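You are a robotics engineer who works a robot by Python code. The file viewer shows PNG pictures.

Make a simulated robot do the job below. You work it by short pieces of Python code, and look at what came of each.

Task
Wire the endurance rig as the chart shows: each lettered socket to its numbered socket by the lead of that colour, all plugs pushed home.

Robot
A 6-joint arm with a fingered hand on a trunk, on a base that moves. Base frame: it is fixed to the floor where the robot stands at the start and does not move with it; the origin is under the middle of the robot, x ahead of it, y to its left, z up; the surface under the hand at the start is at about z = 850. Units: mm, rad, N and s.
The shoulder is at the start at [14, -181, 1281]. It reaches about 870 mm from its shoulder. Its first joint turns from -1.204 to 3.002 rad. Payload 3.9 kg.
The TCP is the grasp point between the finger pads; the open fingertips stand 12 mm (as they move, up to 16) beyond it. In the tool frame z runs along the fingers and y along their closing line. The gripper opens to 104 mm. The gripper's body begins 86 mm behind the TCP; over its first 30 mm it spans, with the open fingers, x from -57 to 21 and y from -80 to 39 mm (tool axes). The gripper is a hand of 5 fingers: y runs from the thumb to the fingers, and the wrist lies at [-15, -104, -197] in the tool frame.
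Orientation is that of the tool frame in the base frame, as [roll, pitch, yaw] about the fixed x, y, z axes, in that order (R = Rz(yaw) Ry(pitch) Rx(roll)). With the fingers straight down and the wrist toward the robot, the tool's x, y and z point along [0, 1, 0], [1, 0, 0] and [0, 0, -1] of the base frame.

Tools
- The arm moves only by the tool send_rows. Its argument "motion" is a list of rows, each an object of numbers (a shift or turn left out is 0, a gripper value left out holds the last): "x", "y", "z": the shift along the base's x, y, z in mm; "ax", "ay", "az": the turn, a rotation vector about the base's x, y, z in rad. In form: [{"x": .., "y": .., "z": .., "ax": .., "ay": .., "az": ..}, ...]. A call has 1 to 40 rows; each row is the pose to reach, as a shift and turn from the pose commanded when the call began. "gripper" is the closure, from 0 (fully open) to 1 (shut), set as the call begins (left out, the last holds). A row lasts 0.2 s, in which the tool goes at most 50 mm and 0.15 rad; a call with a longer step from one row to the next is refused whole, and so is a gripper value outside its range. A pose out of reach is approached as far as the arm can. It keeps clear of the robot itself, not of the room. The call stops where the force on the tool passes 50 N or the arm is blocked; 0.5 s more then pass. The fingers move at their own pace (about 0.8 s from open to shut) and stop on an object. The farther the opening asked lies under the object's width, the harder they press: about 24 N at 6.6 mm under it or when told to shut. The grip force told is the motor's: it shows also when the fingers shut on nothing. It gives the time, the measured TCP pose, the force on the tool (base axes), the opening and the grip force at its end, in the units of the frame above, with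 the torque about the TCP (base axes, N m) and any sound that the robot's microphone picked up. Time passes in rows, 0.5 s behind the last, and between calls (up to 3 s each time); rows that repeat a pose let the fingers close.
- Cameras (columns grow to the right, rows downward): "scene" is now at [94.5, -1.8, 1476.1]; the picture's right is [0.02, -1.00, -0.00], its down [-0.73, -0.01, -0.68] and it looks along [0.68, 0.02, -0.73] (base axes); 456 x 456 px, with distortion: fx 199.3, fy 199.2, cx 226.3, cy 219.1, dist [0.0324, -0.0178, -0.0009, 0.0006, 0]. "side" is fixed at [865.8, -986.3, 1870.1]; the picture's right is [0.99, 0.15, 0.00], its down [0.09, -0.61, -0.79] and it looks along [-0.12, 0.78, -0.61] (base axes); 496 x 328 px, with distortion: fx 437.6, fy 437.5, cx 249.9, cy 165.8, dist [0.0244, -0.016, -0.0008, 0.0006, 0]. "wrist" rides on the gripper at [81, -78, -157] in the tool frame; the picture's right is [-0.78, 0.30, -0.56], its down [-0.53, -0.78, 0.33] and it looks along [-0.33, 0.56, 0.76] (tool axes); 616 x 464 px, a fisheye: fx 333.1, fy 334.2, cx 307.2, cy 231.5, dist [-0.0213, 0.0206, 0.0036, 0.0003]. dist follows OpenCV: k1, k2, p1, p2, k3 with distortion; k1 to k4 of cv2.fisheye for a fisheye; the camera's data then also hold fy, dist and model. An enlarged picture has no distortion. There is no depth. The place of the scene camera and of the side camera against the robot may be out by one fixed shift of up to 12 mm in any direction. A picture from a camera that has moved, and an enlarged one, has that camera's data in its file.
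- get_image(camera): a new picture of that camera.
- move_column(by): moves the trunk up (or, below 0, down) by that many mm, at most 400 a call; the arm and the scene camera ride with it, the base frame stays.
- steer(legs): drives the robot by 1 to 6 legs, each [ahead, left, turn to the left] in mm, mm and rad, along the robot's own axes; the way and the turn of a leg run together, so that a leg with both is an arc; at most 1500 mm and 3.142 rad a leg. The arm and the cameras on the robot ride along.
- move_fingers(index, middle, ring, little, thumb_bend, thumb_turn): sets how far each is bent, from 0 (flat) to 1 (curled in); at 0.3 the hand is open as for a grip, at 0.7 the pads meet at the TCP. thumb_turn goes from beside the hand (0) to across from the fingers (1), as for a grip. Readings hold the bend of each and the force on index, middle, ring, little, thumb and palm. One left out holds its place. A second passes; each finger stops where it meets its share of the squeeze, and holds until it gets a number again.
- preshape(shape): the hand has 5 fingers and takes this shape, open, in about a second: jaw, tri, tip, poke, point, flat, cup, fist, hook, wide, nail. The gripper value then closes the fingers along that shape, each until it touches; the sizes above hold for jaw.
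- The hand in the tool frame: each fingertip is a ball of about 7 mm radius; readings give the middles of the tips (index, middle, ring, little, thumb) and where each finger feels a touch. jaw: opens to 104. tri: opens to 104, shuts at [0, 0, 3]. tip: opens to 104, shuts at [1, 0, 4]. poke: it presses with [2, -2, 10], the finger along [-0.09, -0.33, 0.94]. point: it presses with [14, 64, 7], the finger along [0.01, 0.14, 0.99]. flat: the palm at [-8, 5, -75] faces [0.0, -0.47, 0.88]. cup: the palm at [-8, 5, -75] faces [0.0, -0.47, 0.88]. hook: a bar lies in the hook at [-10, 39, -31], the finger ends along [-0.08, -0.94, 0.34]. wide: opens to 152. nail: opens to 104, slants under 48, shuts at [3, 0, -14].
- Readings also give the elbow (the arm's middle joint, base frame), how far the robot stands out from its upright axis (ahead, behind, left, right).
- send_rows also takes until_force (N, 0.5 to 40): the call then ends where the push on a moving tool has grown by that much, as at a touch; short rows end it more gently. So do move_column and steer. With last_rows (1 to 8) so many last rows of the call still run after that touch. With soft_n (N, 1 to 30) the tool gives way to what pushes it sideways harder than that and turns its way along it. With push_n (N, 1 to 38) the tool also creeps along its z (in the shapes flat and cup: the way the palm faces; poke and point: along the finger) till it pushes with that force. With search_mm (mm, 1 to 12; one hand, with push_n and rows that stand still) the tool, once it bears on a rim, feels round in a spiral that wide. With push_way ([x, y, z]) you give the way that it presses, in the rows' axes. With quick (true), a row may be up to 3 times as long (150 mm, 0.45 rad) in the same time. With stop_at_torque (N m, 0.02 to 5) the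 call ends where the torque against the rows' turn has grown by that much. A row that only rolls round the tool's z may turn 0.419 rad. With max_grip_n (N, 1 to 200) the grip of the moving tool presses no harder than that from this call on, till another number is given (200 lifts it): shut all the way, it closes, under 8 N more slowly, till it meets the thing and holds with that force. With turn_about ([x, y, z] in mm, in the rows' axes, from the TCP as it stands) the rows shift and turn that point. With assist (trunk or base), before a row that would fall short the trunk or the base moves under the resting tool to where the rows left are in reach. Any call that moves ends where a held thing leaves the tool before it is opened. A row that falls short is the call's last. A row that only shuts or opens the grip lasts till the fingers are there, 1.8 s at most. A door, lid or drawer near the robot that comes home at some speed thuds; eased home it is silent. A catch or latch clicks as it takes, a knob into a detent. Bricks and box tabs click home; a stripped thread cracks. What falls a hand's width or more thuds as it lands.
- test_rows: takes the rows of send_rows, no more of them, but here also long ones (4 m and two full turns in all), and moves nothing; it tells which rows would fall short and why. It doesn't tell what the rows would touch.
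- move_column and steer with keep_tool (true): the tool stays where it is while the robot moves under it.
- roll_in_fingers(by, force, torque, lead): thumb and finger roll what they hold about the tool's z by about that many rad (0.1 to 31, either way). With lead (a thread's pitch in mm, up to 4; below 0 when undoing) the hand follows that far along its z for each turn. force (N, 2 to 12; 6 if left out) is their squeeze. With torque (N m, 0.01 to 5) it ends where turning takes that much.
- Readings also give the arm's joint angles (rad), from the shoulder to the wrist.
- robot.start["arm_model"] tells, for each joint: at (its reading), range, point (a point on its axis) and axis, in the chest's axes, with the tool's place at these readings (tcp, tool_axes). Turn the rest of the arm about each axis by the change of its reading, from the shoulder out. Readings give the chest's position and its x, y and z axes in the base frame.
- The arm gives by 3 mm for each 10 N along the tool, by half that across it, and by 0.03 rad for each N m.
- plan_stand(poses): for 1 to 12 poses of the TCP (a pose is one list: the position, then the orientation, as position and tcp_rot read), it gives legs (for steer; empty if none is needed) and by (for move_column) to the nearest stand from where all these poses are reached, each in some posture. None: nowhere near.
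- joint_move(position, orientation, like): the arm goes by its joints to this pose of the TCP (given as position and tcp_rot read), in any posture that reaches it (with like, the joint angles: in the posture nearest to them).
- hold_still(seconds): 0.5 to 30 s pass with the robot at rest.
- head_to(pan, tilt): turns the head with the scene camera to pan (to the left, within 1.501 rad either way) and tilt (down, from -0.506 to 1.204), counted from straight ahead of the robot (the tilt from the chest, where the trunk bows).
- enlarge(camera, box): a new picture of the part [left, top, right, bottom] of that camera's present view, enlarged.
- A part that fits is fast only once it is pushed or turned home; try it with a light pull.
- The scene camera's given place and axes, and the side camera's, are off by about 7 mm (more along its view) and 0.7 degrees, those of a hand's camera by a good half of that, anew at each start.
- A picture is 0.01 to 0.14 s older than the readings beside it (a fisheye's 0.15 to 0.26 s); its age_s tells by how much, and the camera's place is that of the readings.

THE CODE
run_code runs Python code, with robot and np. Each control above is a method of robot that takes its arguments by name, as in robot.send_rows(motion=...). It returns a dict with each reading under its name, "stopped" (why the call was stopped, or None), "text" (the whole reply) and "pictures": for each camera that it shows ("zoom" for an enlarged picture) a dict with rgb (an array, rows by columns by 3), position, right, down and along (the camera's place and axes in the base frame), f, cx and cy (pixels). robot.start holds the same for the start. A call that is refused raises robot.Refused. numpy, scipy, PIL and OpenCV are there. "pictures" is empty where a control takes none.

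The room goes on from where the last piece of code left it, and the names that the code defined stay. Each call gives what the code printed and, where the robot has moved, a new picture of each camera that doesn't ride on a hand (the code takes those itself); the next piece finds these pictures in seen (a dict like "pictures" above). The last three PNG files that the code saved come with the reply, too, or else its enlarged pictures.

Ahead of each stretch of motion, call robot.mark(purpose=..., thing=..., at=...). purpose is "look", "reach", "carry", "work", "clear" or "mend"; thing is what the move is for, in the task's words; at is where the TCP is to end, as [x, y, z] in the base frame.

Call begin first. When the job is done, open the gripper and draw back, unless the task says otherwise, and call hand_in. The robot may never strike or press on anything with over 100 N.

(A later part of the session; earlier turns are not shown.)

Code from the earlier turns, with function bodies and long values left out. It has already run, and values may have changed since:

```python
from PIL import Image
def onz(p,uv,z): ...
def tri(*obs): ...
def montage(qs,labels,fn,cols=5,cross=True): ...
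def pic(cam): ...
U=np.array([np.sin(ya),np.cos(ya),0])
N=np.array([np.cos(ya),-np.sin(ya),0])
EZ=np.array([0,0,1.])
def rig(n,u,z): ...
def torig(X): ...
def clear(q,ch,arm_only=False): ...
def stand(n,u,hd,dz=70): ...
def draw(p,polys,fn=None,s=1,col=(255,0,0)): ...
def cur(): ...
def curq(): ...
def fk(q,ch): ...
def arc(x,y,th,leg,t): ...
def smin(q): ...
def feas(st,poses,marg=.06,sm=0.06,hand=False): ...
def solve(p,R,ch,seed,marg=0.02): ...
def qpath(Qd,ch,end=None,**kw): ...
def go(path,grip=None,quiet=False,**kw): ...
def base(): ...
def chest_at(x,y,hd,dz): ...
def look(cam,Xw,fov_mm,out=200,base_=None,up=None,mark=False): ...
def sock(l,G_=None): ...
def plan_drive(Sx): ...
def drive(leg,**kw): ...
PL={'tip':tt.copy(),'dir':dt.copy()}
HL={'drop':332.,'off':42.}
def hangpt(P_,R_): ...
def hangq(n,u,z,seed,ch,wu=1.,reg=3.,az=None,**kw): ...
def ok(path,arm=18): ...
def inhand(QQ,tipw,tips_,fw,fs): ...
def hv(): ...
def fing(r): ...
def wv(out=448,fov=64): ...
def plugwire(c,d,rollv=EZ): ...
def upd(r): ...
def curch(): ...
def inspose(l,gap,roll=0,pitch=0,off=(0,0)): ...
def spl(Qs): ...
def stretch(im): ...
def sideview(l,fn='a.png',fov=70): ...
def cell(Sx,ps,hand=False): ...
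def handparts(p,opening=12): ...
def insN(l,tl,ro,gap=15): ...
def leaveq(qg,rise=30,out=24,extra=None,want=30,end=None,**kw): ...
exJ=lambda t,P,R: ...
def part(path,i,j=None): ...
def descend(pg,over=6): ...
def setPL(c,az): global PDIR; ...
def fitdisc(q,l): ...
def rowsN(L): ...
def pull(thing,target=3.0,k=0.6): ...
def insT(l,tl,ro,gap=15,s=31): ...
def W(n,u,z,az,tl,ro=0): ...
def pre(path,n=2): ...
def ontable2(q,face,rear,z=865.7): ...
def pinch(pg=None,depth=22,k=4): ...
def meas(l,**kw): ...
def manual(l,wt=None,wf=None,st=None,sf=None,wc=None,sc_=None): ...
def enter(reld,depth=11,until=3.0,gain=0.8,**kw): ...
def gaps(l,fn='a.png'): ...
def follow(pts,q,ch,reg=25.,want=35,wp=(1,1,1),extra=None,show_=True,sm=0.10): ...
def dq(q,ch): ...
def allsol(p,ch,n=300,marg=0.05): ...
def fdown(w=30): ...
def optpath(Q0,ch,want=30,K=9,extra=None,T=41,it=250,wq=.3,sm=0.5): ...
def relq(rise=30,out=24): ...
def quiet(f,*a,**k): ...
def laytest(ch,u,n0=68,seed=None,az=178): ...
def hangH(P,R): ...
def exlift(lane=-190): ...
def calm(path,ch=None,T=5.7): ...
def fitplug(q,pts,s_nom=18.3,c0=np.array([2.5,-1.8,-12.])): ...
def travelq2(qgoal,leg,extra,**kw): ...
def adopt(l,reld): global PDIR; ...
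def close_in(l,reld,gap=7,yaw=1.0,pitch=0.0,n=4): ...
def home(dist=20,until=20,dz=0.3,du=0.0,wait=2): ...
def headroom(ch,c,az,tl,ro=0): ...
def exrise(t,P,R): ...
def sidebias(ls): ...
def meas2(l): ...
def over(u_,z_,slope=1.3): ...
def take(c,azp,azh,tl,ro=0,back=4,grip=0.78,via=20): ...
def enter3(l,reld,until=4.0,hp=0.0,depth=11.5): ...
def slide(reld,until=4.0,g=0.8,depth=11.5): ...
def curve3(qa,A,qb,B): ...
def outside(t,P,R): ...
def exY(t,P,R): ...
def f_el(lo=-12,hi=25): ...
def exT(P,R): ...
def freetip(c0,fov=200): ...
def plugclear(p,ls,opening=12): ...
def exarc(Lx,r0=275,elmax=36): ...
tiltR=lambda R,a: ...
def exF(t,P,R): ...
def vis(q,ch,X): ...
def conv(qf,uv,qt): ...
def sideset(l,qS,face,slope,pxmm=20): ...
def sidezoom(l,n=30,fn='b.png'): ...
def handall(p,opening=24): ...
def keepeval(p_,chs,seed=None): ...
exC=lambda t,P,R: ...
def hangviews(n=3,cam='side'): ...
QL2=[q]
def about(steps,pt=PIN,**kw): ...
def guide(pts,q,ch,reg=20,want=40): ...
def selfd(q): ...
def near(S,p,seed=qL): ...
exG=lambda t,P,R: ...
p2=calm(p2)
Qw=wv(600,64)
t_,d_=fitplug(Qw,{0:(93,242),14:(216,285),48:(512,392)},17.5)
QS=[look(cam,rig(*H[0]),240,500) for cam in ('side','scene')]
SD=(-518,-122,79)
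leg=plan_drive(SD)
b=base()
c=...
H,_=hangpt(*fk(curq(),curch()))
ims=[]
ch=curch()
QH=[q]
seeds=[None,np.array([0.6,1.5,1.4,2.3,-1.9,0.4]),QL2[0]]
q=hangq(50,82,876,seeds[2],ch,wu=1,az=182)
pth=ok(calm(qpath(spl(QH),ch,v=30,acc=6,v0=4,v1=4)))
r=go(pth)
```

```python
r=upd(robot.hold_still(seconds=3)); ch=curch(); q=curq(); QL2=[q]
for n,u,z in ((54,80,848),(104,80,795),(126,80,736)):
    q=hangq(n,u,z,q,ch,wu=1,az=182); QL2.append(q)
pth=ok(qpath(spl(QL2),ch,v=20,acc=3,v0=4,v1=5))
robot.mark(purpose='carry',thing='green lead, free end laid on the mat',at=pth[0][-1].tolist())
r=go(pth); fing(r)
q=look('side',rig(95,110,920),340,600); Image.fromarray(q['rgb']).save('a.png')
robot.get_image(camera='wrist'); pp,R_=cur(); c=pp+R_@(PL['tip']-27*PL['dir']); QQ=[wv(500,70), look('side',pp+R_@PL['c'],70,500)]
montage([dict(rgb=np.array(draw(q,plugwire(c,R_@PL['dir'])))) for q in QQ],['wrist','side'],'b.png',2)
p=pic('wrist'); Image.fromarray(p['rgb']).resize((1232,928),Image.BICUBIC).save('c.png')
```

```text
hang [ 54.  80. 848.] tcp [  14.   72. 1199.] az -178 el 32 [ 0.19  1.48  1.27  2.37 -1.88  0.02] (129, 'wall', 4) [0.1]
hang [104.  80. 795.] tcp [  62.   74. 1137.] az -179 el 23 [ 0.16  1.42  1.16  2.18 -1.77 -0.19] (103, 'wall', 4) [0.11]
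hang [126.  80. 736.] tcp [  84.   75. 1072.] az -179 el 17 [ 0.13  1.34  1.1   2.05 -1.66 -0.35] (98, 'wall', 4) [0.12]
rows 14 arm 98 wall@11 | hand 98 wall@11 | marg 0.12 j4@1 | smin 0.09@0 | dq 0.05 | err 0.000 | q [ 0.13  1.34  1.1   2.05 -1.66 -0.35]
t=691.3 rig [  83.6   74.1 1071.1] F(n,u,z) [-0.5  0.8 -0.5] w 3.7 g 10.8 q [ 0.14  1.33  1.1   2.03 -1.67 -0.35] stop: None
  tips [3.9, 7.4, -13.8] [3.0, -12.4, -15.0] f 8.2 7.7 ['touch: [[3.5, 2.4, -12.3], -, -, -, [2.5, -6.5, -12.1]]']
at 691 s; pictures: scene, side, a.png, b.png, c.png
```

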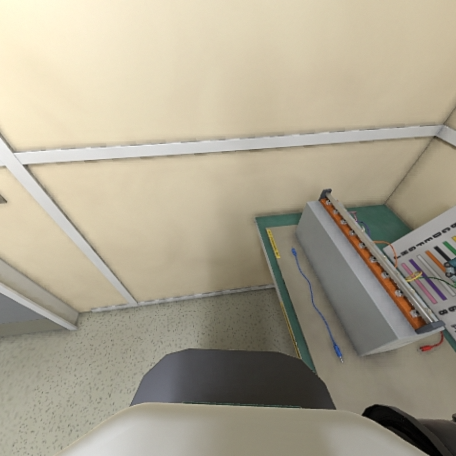

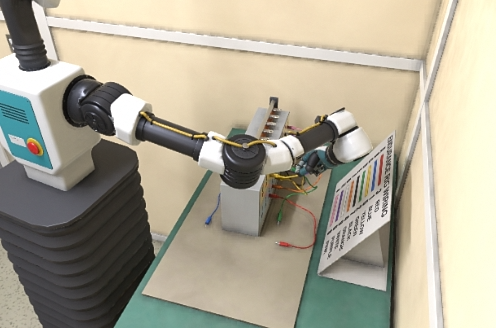

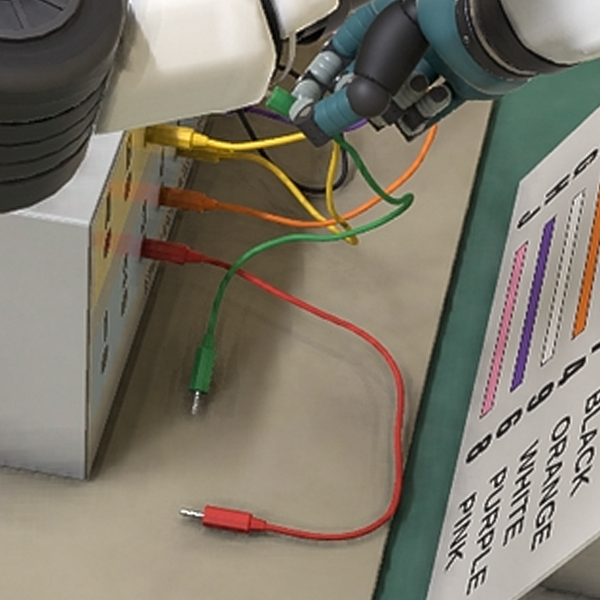

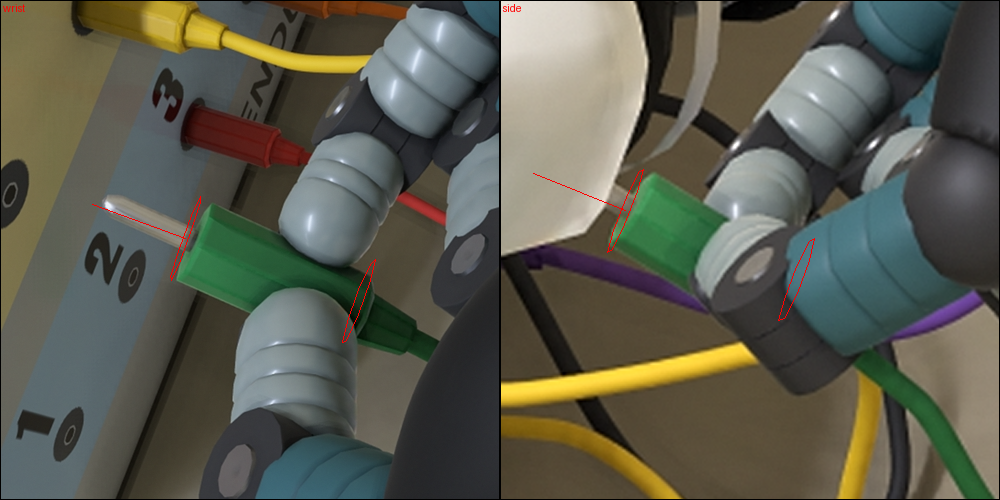

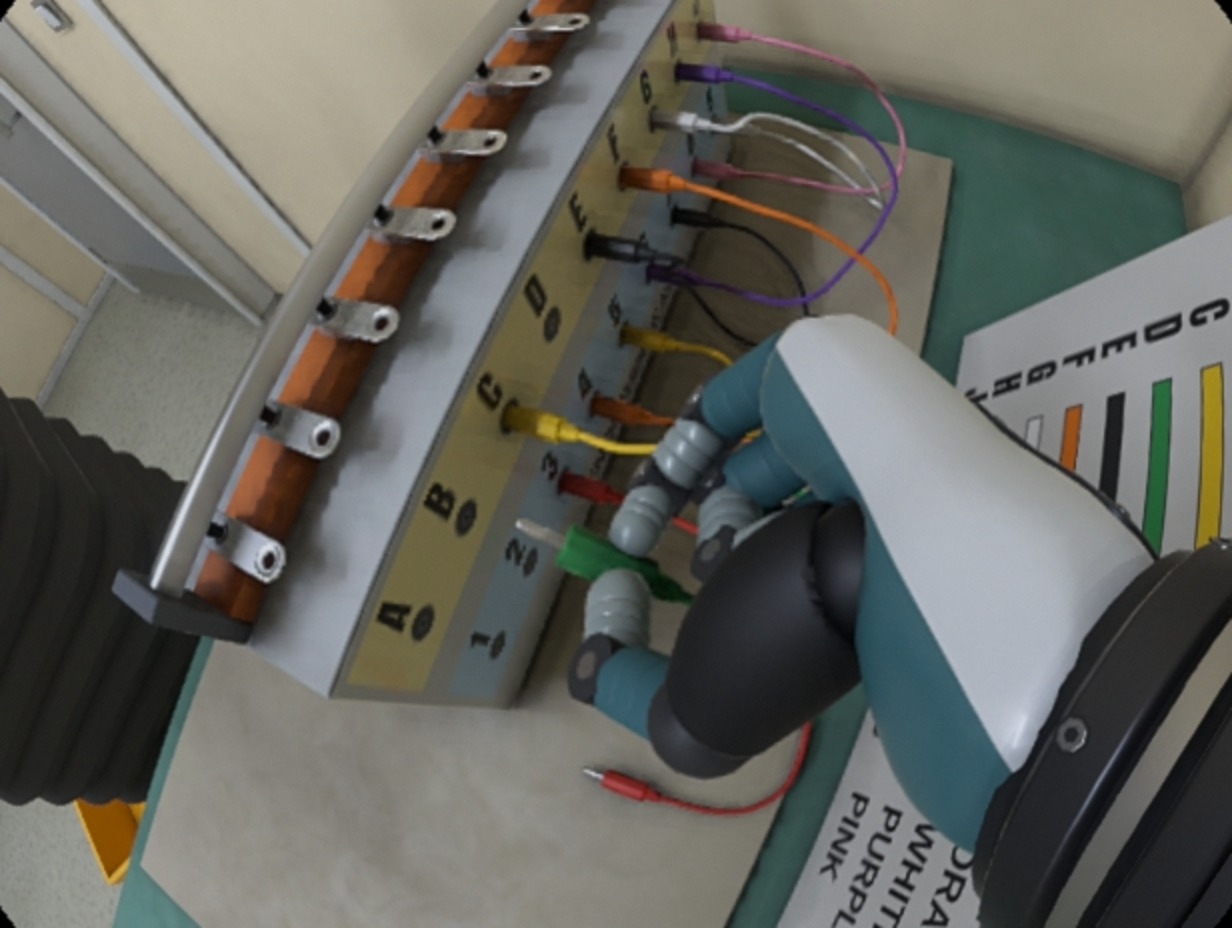

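```python
qf=look('side',rig(55,90,875),120,600); Image.fromarray(stretch(qf['rgb'])).save('a.png')
q=look('side',rig(95,110,920),340,600); print(torig(onz(q,(196,412),862)).round(1))
t2,d2=fitplug(QQ[0],{0:(103,204),14:(192,243),48:(411,341)},17)
```

```text
[ 46.6  65.2 862. ]
tilt 19.6 yaw 1.3 from face 15.4 off [-0.2  0.9] tip [30.2 -1.3 -1.2] res [-1.6 -1.   1.1  0.8  0.6  0.   0.7 -0.5 -0.2  1.4]
at 691 s; pictures: a.png
```

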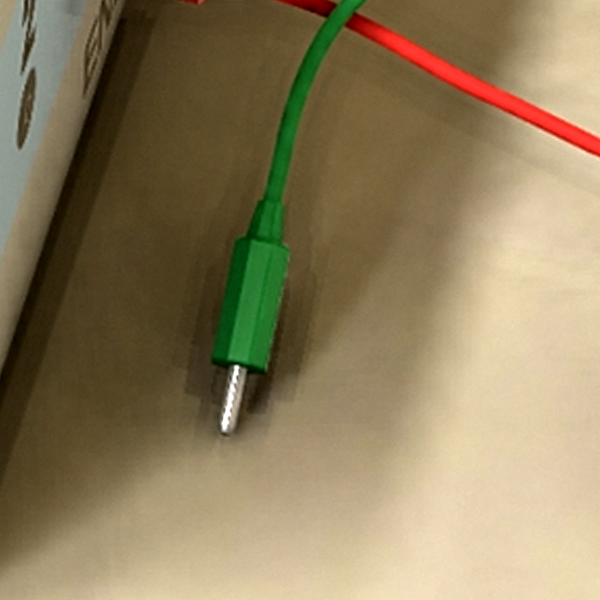

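```python
ch=curch(); q=curq(); QL3=[q]
for n,u,z in ((122,64,800),(116,58,843)):
    q=hangq(n,u,z,q,ch,wu=1,az=182); QL3.append(q)
pth=ok(qpath(spl(QL3),ch,v=18,acc=3,v0=4,v1=3))
robot.mark(purpose='mend',thing='free green plug, turned square to the panel',at=pth[0][-1].tolist())
r=go(pth); fing(r)
q=look('side',rig(85,80,920),260,600); Image.fromarray(q['rgb']).save('a.png')
```

```text
hang [122.  64. 800.] tcp [  80.   57. 1139.] az -177 el 20 [ 0.21  1.42  1.11  2.1  -1.83 -0.25] (91, 'wall', 4) [0.1]
hang [116.  63. 841.] tcp [  75.   65. 1191.] az 166 el 32 [ 0.3   1.43  1.01  2.23 -1.91  0.06] (77, 'wall', 4) [0.1]
rows 13 arm 77 wall@12 | hand 77 wall@12 | marg 0.09 j4@12 | smin 0.10@12 | dq 0.07 | err 0.000 | q [ 0.3   1.43  1.01  2.23 -1.91  0.06]
t=694.9 rig [  74.2   66.6 1190.5] F(n,u,z) [-0.3 -0.4 -0.3] w 3.7 g 10.8 q [ 0.31  1.43  1.01  2.23 -1.92  0.07] stop: None
  tips [3.9, 7.4, -13.8] [3.0, -12.4, -15.0] f 8.7 8.2 ['touch: [[4.4, 3.4, -10.6], -, -, -, [2.7, -7.7, -11.6]]']
at 695 s; pictures: scene, side, a.png
```

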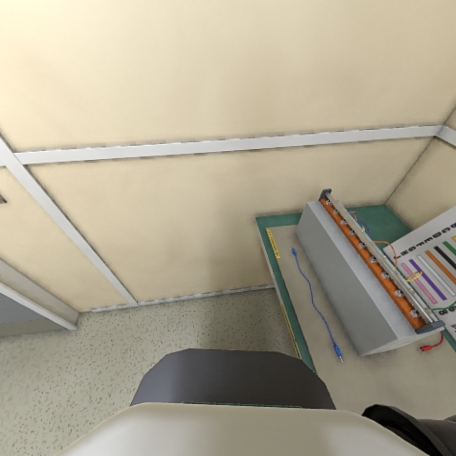

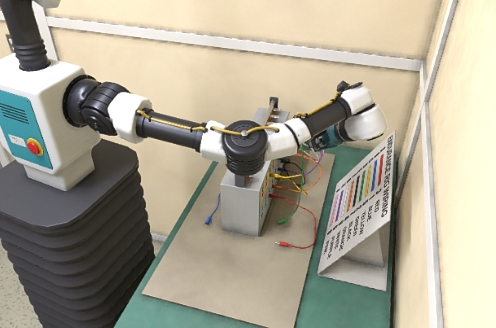

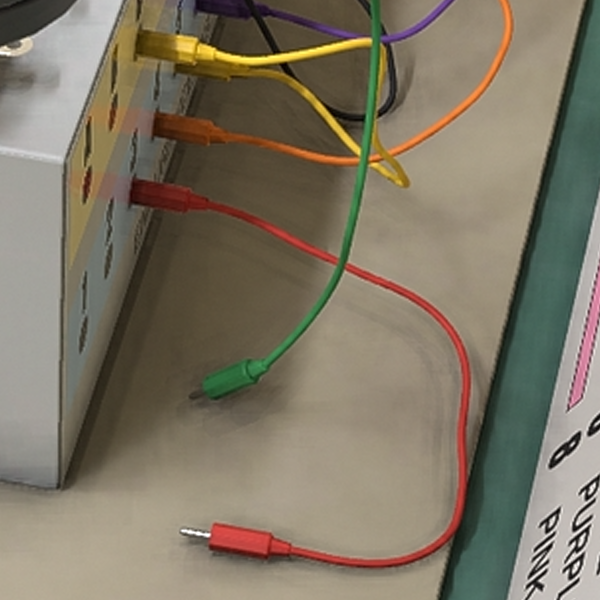

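```python
ch=curch(); q=curq(); QL3=[q]
for n,u,z in ((136,52,812),(142,50,775),(138,52,740)):
    q=hangq(n,u,z,q,ch,wu=1,az=178); QL3.append(q)
pth=ok(qpath(spl(QL3),ch,v=16,acc=3,v0=3,v1=4))
r=go(pth); fing(r)
q=look('side',rig(95,80,920),280,600); Image.fromarray(q['rgb']).save('a.png')
robot.get_image(camera='wrist'); pp,R_=cur(); c=pp+R_@(t2-27*d2); QQ=[wv(500,70), look('side',pp+R_@PL['c'],70,500)]
montage([dict(rgb=np.array(draw(q,plugwire(c,R_@d2)))) for q in QQ],['wrist','side'],'b.png',2)
```

```text
hang [136.  53. 811.] tcp [  94.   55. 1151.] az 167 el 19 [ 0.32  1.39  1.08  1.96 -1.91  0.02] (83, 'wall', 4) [0.1]
hang [142.  50. 775.] tcp [ 100.   45. 1110.] az 177 el 14 [ 0.27  1.35  1.1   1.86 -1.88 -0.18] (88, 'wall', 4) [0.11]
hang [138.  52. 740.] tcp [  96.   47. 1075.] az 178 el 14 [ 0.24  1.3   1.09  1.82 -1.84 -0.23] (92, 'wall', 4) [0.12]
rows 13 arm 77 wall@0 | hand 77 wall@0 | marg 0.09 j4@1 | smin 0.10@4 | dq 0.08 | err 0.000 | q [ 0.24  1.3   1.09  1.82 -1.84 -0.23]
t=698.4 rig [  95.9   46.4 1074.6] F(n,u,z) [ 0.6 -0.  -0.7] w 4.3 g 10.6 q [ 0.21  1.31  1.1   1.83 -1.82 -0.23] stop: None
  tips [5.1, 6.9, -15.2] [3.0, -12.9, -15.1] f 9.1 8.4 ['touch: [[5.9, 3.2, -10.5], -, -, -, [5.6, -8.3, -11.1]]']
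at 698 s; pictures: scene, side, a.png, b.png
```

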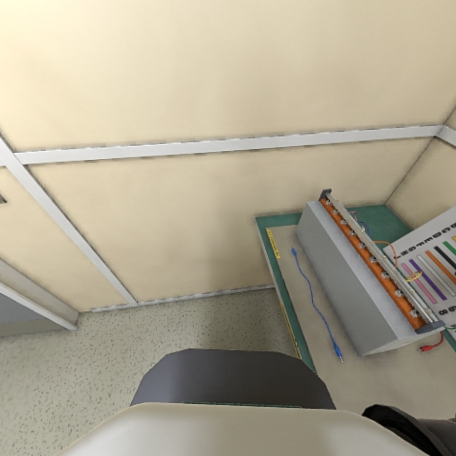

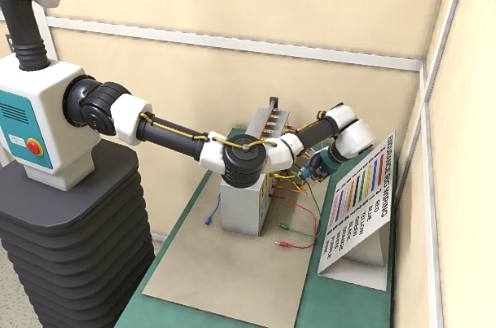

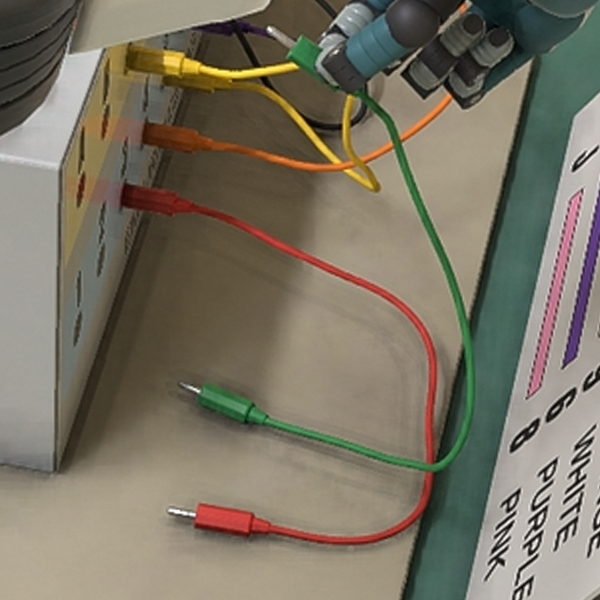

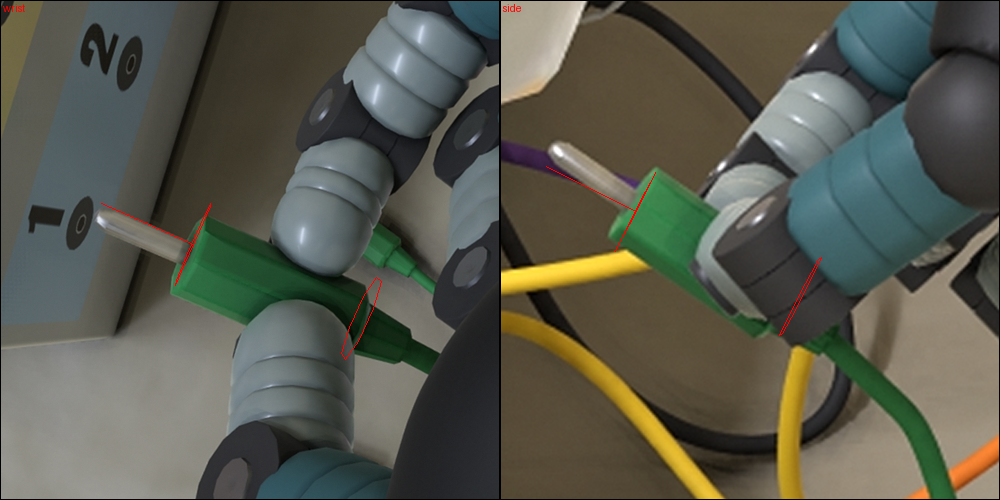

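```python
tt,dt=inhand(QQ,(97,215),(50,145),(188,255),(136,205))
t3,d3=fitplug(QQ[0],{0:(97,215),14:(188,255),48:(408,347)},17)
for tl in (5,10,15,20):
    for ro in (3,7):
        p_=insT('D',tl,ro,gap=-14,s=31); print(tl,ro,cell(curch(),[insT('D',tl,ro,gap=13,s=31),insT('D',tl,ro,gap=-22,s=31)]),plugclear(p_,['C','E']),handparts(p_)[0])
```

```text
tip [31.69 -4.74 -4.25] [0.6, 0.6] face [17.76 -4.09 -7.01] [0.2, 0.2] len 14.2 dir [ 0.98 -0.05  0.19] tilt 11.2 axis at pinch [  1.54  -3.33 -10.22] from face 16.6
tilt 17.4 yaw -0.7 from face 15.4 off [-1.5  1.2] tip [30.5 -3.7 -2.1] res [-1.1 -0.   1.1 -0.6  0.3  0.1 -0.4 -0.5 -2.3  1.8]
5 3      .   {'C': (-3.5, [2.0, -36.0, -15.0]), 'E': (3.1, [3.0, 33.0, -26.0])} ([5.0, 22.0, -62.0], np.float64(0.4))
5 7      .   {'C': (-2.6, [2.0, -36.0, -15.0]), 'E': (1.3, [3.0, 33.0, -26.0])} ([5.0, 22.0, -62.0], np.float64(0.4))
10 3      .   {'C': (-3.5, [2.0, -36.0, -15.0]), 'E': (3.0, [3.0, 33.0, -26.0])} ([5.0, 22.0, -62.0], np.float64(4.5))
10 7  49/0.07 {'C': (-2.6, [2.0, -36.0, -15.0]), 'E': (1.2, [3.0, 33.0, -26.0])} ([5.0, 22.0, -62.0], np.float64(4.5))
15 3  53/0.02 {'C': (-3.6, [2.0, -36.0, -15.0]), 'E': (2.9, [3.0, 33.0, -26.0])} ([2.0, -36.0, -15.0], np.float64(7.4))
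15 7  55/0.10 {'C': (-2.6, [2.0, -36.0, -15.0]), 'E': (1.2, [3.0, 33.0, -26.0])} ([2.0, -36.0, -15.0], np.float64(7.4))
20 3  56/0.10 {'C': (-3.6, [2.0, -36.0, -15.0]), 'E': (2.8, [3.0, 33.0, -26.0])} ([2.0, -36.0, -15.0], np.float64(7.4))
20 7  59/0.13 {'C': (-2.7, [2.0, -36.0, -15.0]), 'E': (1.1, [3.0, 33.0, -26.0])} ([2.0, -36.0, -15.0], np.float64(7.4))
at 698 s; pictures: none, as the robot has not moved
```

```python
PL['tip']=tt+np.array([-0.7,0.5,1.0]); PL['dir']=(dt*2+d3)/np.linalg.norm(dt*2+d3); PDIR=PL['dir']; ch=curch()
p_=inspose('D',13,7,5); print('tilt',np.degrees(np.arcsin(p_[1][2,0])),cell(ch,[p_,(p_[0]-N*35,p_[1])])); qe=feas(ch,[p_])[1][0]
via=(p_[0]+N*20+EZ*30-U*10,tiltR(p_[1],5)); qv=solve(*via,ch,qe); print(qv)
Qd=spl([curq(),qv,qe]); pth=ok(qpath(Qd,ch,end=p_,v=22,acc=4,v0=4,v1=3))
for i in range(len(pth[0])): print(torig(pth[0][i]).round(0),plugclear((pth[0][i],pth[1][i]),['C','E']))
print([vis(qe,ch,sock('D')+N*n) for n in (0,13,27)])
```

```text
tilt 17.908397131857814  58/0.13
[-0.    1.3   1.47  1.8  -1.12 -0.23]
rows 14 arm 83 rig@13 | hand 38 rig@13 | marg 0.22 j4@1 | smin 0.12@0 | dq 0.10 | err 0.000 | q [-0.05  1.23  1.58  1.61 -1.05 -0.14]
[  96.   46. 1075.] {'C': (100.4, [3.0, 30.0, -19.0]), 'E': (160.1, [4.0, 40.0, -40.0])}
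[  96.   51. 1072.] {'C': (97.1, [3.0, 30.0, -19.0]), 'E': (155.9, [4.0, 40.0, -40.0])}
[  96.   59. 1068.] {'C': (92.1, [3.0, 30.0, -19.0]), 'E': (149.2, [4.0, 40.0, -40.0])}
[  97.   71. 1062.] {'C': (86.0, [3.0, 30.0, -19.0]), 'E': (140.0, [4.0, 40.0, -40.0])}
[  96.   86. 1055.] {'C': (79.7, [3.0, 30.0, -19.0]), 'E': (128.4, [4.0, 37.0, -33.0])}
[  95.  104. 1047.] {'C': (74.6, [3.0, 18.0, -15.0]), 'E': (113.3, [3.0, 33.0, -26.0])}
[  92.  123. 1040.] {'C': (67.6, [3.0, 12.0, -14.0]), 'E': (96.4, [3.0, 30.0, -19.0])}
[  86.  142. 1033.] {'C': (62.0, [2.0, -14.0, -14.0]), 'E': (79.1, [3.0, 30.0, -19.0])}
[  77.  160. 1027.] {'C': (50.5, [2.0, -36.0, -15.0]), 'E': (60.9, [3.0, 30.0, -19.0])}
[  63.  172. 1022.] {'C': (36.5, [2.0, -36.0, -15.0]), 'E': (43.0, [3.0, 30.0, -19.0])}
[  53.  178. 1013.] {'C': (24.2, [2.0, -36.0, -15.0]), 'E': (27.7, [3.0, 30.0, -19.0])}
[  47.  181. 1003.] {'C': (15.2, [2.0, -36.0, -15.0]), 'E': (16.9, [3.0, 30.0, -19.0])}
[ 44. 183. 996.] {'C': (9.9, [2.0, -36.0, -15.0]), 'E': (10.8, [3.0, 30.0, -19.0])}
[ 42. 183. 991.] {'C': (7.3, [2.0, -36.0, -15.0]), 'E': (8.3, [3.0, 30.0, -19.0])}
[-20, -10, 0]
at 698 s; pictures: none, as the robot has not moved
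```

```python
robot.mark(purpose='carry',thing='green plug into socket D',at=p_[0].tolist())
r=go(pth); fing(r); robot.get_image(camera='wrist')
rel=meas('D'); print(sidebias(['1','2','A']).round(1))
qS=sidezoom('D',28)
q=look('side',rig(95,110,930),320,500); Image.fromarray(q['rgb']).save('c.png')
```

```text
t=702.0 rig [ 42.3 181.5 991. ] F(n,u,z) [-0.5  0.6  0.4] w 4.5 g 10.4 q [-0.05  1.23  1.57  1.62 -1.04 -0.15] stop: None
  tips [4.0, 7.2, -13.0] [5.0, -11.7, -14.9] f 7.9 8.1 ['touch: [[3.4, 2.0, -11.6], -, -, -, [3.8, -8.0, -11.8]]']
wrist disc [138.6 118.7] 21 tip [287.8 115.1] base [425.6 134.6] 3.4
side disc [161.4  91.5] 4 tip [271.6 126.5] base [410.8 137.9] 4.2
tip rel socket (n,u,z) [12.54  2.4  -6.26] res [-0.89  0.09  0.87 -0.07] model says [13.25 -1.2  -0.09] pin yaw 9.1 pitch -1.5
[[-15.8   2.5  39.1]
 [-16.    4.   39.9]
 [-15.2   3.5  38.4]]
at 702 s; pictures: scene, side, a.png, b.png, c.png
```

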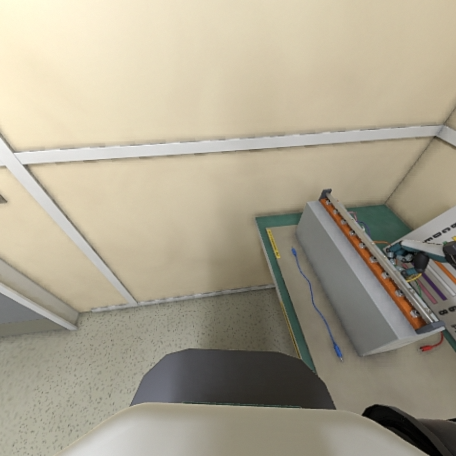

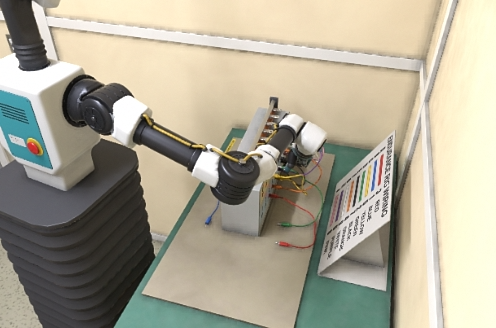

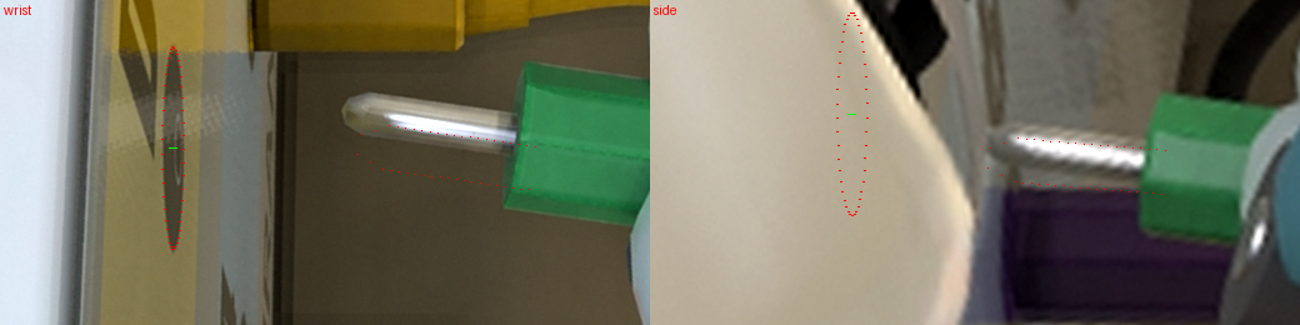

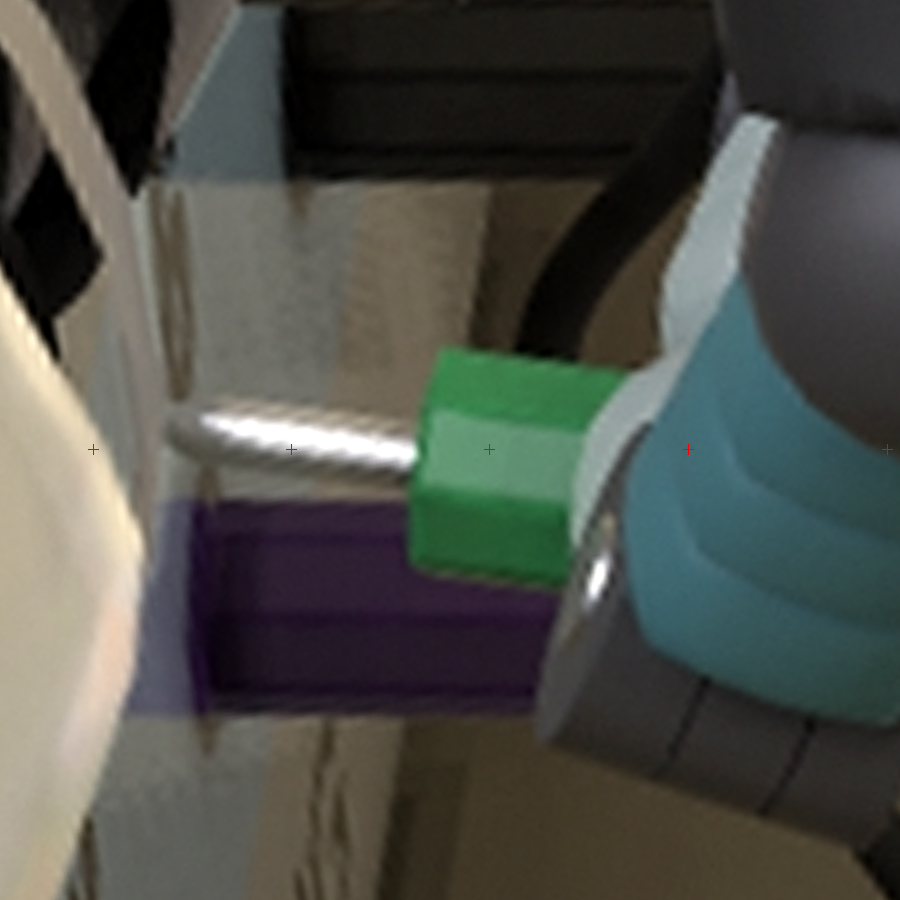

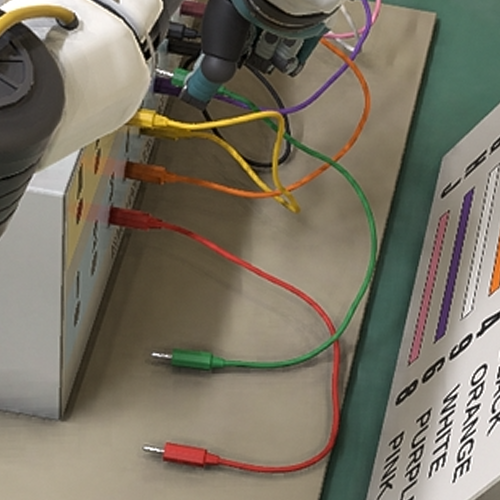

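```python
SB=np.array([-14,3.5]); quiet(manual,'D',wt=(341,109),wf=(513,135)); rel=sideset('D',qS,(428,459),0.125)
```

```text
tip rel socket (n,u,z) [13.62  3.6  -0.73] res [ 0.08  0.01 -0.08 -0.  ] model says [13.25 -1.2  -0.09] pin yaw 8.0 pitch 2.8
at 702 s; pictures: none, as the robot has not moved
```

```python
r=close_in('D',rel,6,0.8,0.0); robot.get_image(camera='wrist'); meas2('D'); qS=sidezoom('D',22)
pp,R_=cur(); q2=solve(pp-N*29,R_,ch,curq()); print(np.degrees(np.arcsin(R_[2,0])),None if q2 is None else (smin(q2),clear(q2,ch,True)),plugclear((pp-N*20+EZ*1.5,R_),['C','E']),handparts((pp-N*20,R_))[:2])
```

```text
PL [30.7  0.6 -3.3] [0.96 0.11 0.26]
rows 5 arm 82 rig@4 | hand 28 rig@4 | marg 0.84 j4@4 | smin 0.17@0 | dq 0.04 | err 0.000 | q [ 0.02  1.18  1.54  1.62 -1.16 -0.27]
t=703.1 rig [ 35.4 180.6 992.5] F(n,u,z) [-0.3  0.6 -0.1] w 4.4 g 11.0 q [ 0.03  1.18  1.55  1.6  -1.17 -0.26] stop: None
  tips [4.0, 7.2, -13.0] [4.5, -12.2, -15.4] f 8.5 8.9 ['touch: [[2.1, 3.2, -10.4], -, -, -, [3.7, -8.2, -11.6]]']
{'wrist': (array([194.19, 146.56]), array([291.84, 156.07]), array([467.18, 158.9 ])), 'side': (array([193.72, 168.7 ]), array([285.64, 184.43]), array([459.19, 187.75]))}
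18.162762105647094 (array([0.16]), (62, 'rig', 4)) {'C': (1.0, [2.0, -36.0, -15.0]), 'E': (1.6, [3.0, 33.0, -26.0])} [([3.0, 30.0, -19.0], np.float64(6.7)), ([3.0, 12.0, -14.0], np.float64(7.5))]
at 703 s; pictures: scene, side, a.png, b.png
```

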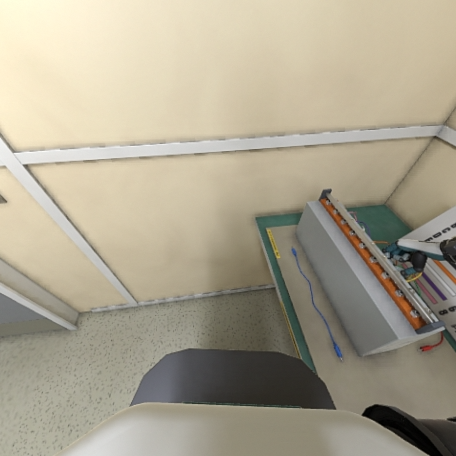

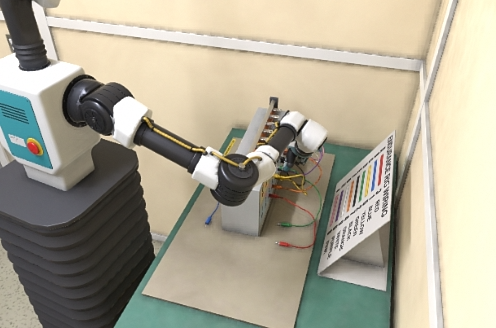

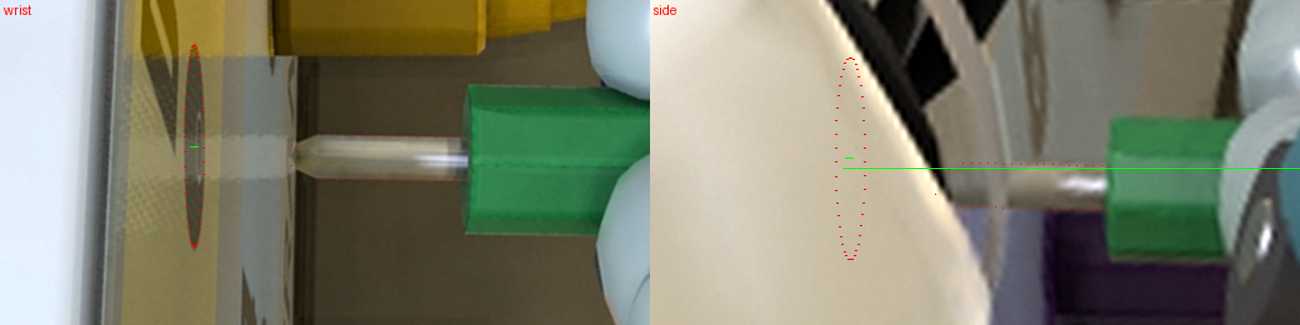

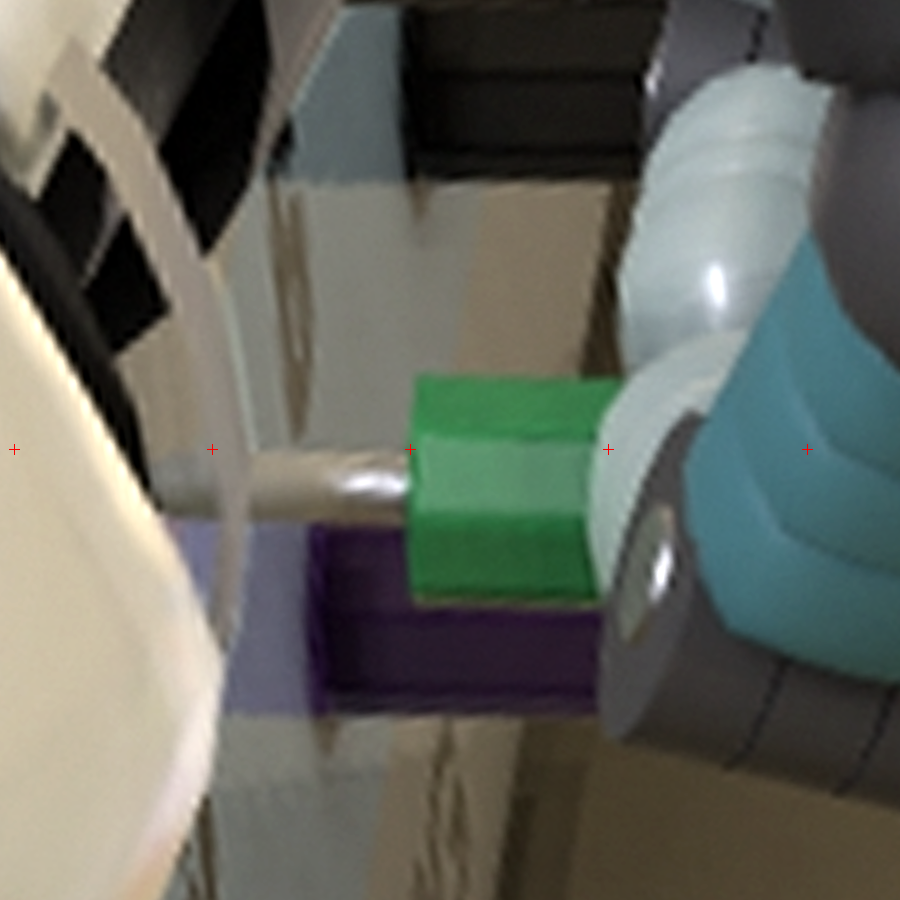

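```python
rel=sideset('D',qS,(414,489),0.02)
robot.mark(purpose='work',thing='green plug into socket D',at=(cur()[0]-N*21).tolist())
dep=slide(rel,until=4.0)
robot.get_image(camera='wrist'); sideview('D')
```

```text
tip rel socket (n,u,z) [ 7.58 -0.34 -1.4 ] res [-0.09  0.01  0.08 -0.01] model says [ 6.51 -0.39  0.68] pin yaw 0.7 pitch 0.9
t=705.0 rig [ 23.1 182.8 993.4] F(n,u,z) [-0.3  0.1 -0.9] w 3.4 g 23.1 q [-0.02  1.2   1.61  1.61 -1.12 -0.21] stop: stopped in row 6: the force on the tool changed by as much as was asked; the commanded pose now lies on the row's line, as far along as the tool got
  tips [4.4, 8.5, -12.8] [2.0, -12.4, -15.2] f 20.2 18.1 ['touch: [[2.9, 3.0, -8.0], -, -, -, [-0.5, -7.9, -8.8]]']
moved [-12.3   2.2   0.9] pin in by 4.7 [([3.0, 30.0, -19.0], np.float64(5.4)), ([3.0, 12.0, -14.0], np.float64(6.2)), ([3.0, 18.0, -15.0], np.float64(6.3))]
at 705 s; pictures: scene, side, a.png
```

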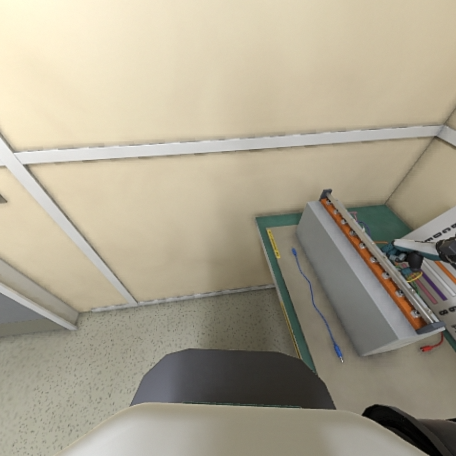

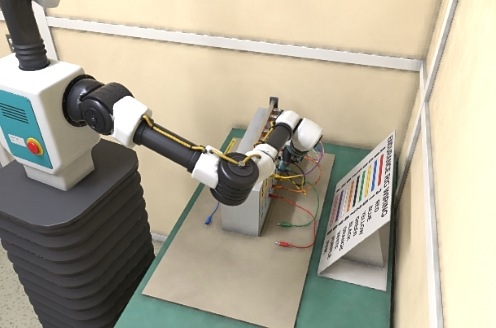

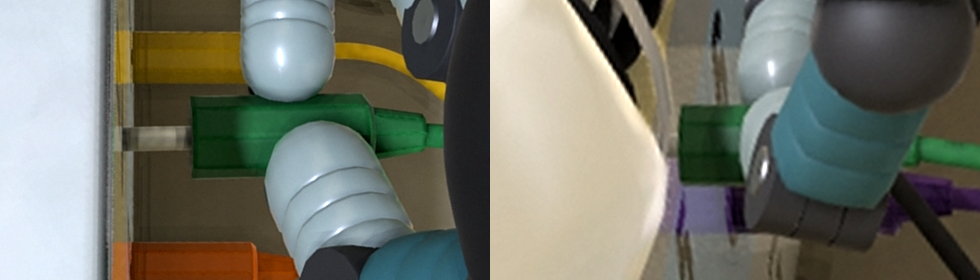

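```python
r=about([(-1,-0.8,0,0),(-3,-1.5,0.1,0),(-5,-2,0.2,0),(-7,-2.3,0.3,0),(-9,-2.5,0.3,0),(-11,-2.6,0.3,0)],until_force=11)
robot.get_image(camera='wrist'); sideview('D')
```

```text
t=707.0 rig [ 17.7 180.6 996.3] F(n,u,z) [ 2.8  5.  -1.1] w 3.3 g 24.4 q [-0.07  1.24  1.65  1.63 -1.07 -0.18] stop: stopped in row 6: the force on the tool changed by as much as was asked; the commanded pose now lies on the row's line, as far along as the tool got
  tips [4.4, 8.5, -12.8] [2.7, -11.1, -15.2] f 23.9 19.4 ['touch: [[5.4, 3.9, -7.8], -, -, -, [1.0, -8.5, -7.9]]']
pinch moved [-5.5 -2.2  2.9] tilt 17.9
at 707 s; pictures: scene, side, a.png
```

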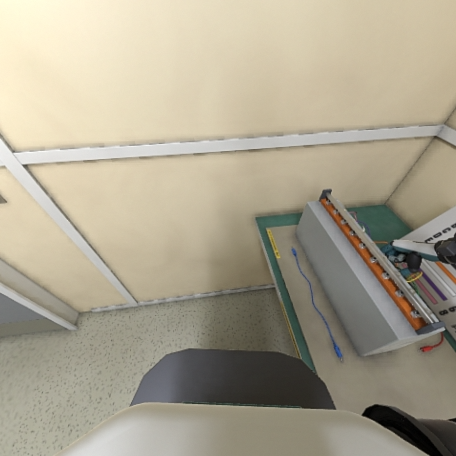

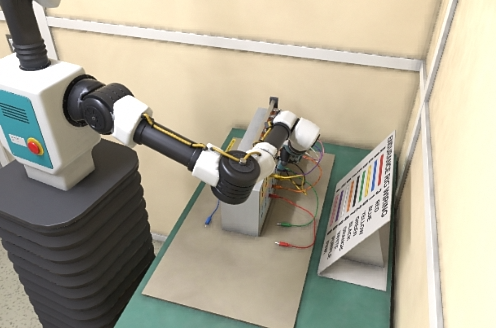

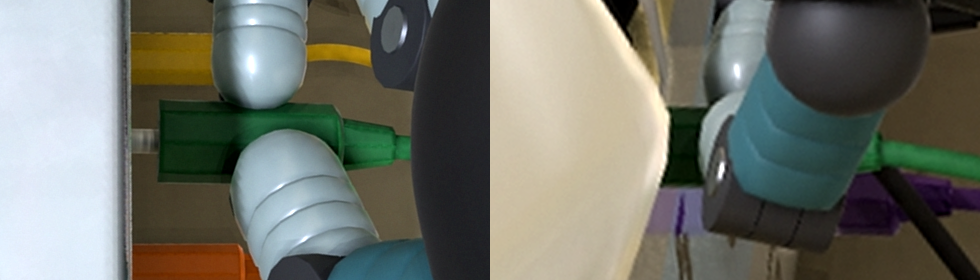

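```python
r=about([(-2.5,0.3,-0.4,0),(-5,0.5,-0.8,0),(-7.5,0.5,-1.1,0),(-10,0.4,-1.3,0),(-12.5,0.3,-1.4,0),(-15,0.2,-1.5,0),(-15,0.2,-1.5,0)],until_force=23)
robot.get_image(camera='wrist'); gaps('D')
```

```text
t=708.6 rig [ 10.3 180.6 996.3] F(n,u,z) [17.3  4.6  2.8] w 3.6 g 24.4 q [-0.1   1.26  1.7   1.62 -1.04 -0.14] stop: None
  tips [4.4, 8.5, -12.8] [1.5, -12.3, -14.6] f 26.5 21.5 ['touch: [[3.1, 4.8, -9.2], -, -, -, [-2.7, -7.4, -9.5]]', 'heard: snap']
pinch moved [-7.5  0.   0. ] tilt 17.8
at 709 s; pictures: scene, side, a.png
```

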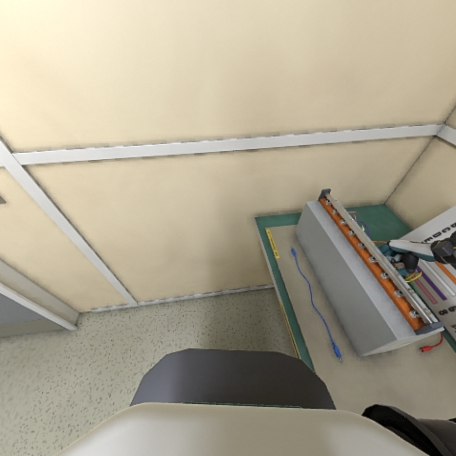

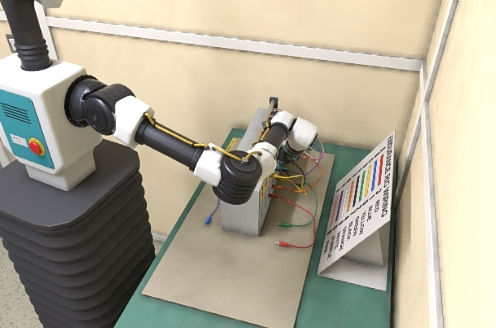

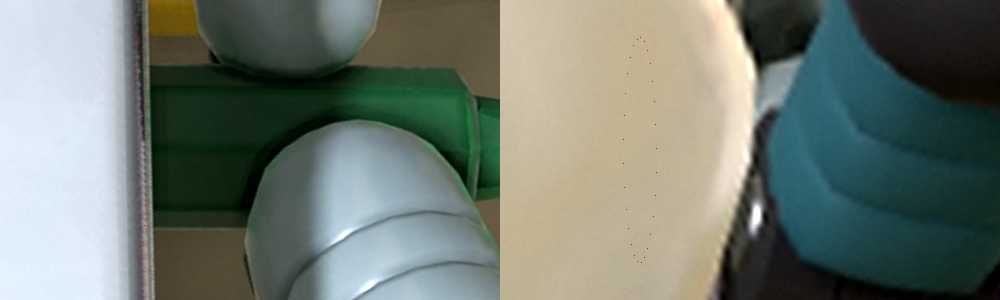

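```python
r=pull('green plug in socket D',3,0.67)
q=look('side',rig(72,50,866),110,600); q['rgb']=stretch(q['rgb']); Qs_=q
q2=look('side',rig(95,90,920),320,600); Image.fromarray(np.hstack([q['rgb'],q2['rgb']])).save('b.png')
for hd in (79.3,77,75,73):
    S=stand(-516,-119,hd,68); print(hd,'pick',[headroom(S,rig(72,50,865.7),az,28) for az in (186,180)],'2:',cell(S,[insT('2',27,0,gap=15,s=33),insT('2',27,0,gap=-22,s=33)]))
```

```text
t=709.4 rig [ 11.7 180.9 994.3] F(n,u,z) [-3.1  1.4  2.7] w 3.6 g 24.3 q [-0.05  1.22  1.65  1.62 -1.09 -0.18] stop: None
  tips [4.4, 8.5, -12.8] [1.5, -12.3, -14.6] f 22.6 21.7 ['touch: [[3.9, 3.0, -7.8], -, -, -, [-1.1, -8.0, -8.7]]']
79.3 pick [' 39/0.17 h100 ', ' 48/0.19 h 70 '] 2:  41/0.11
77 pick [' 39/0.17 h120 ', ' 48/0.19 h100 '] 2:  41/0.15
75 pick [' 39/0.17 h120 ', ' 48/0.19 h120 '] 2:  41/0.19
73 pick [' 39/0.17 h120 ', ' 47/0.19 h120 '] 2:  41/0.22
at 709 s; pictures: scene, side, b.png
```

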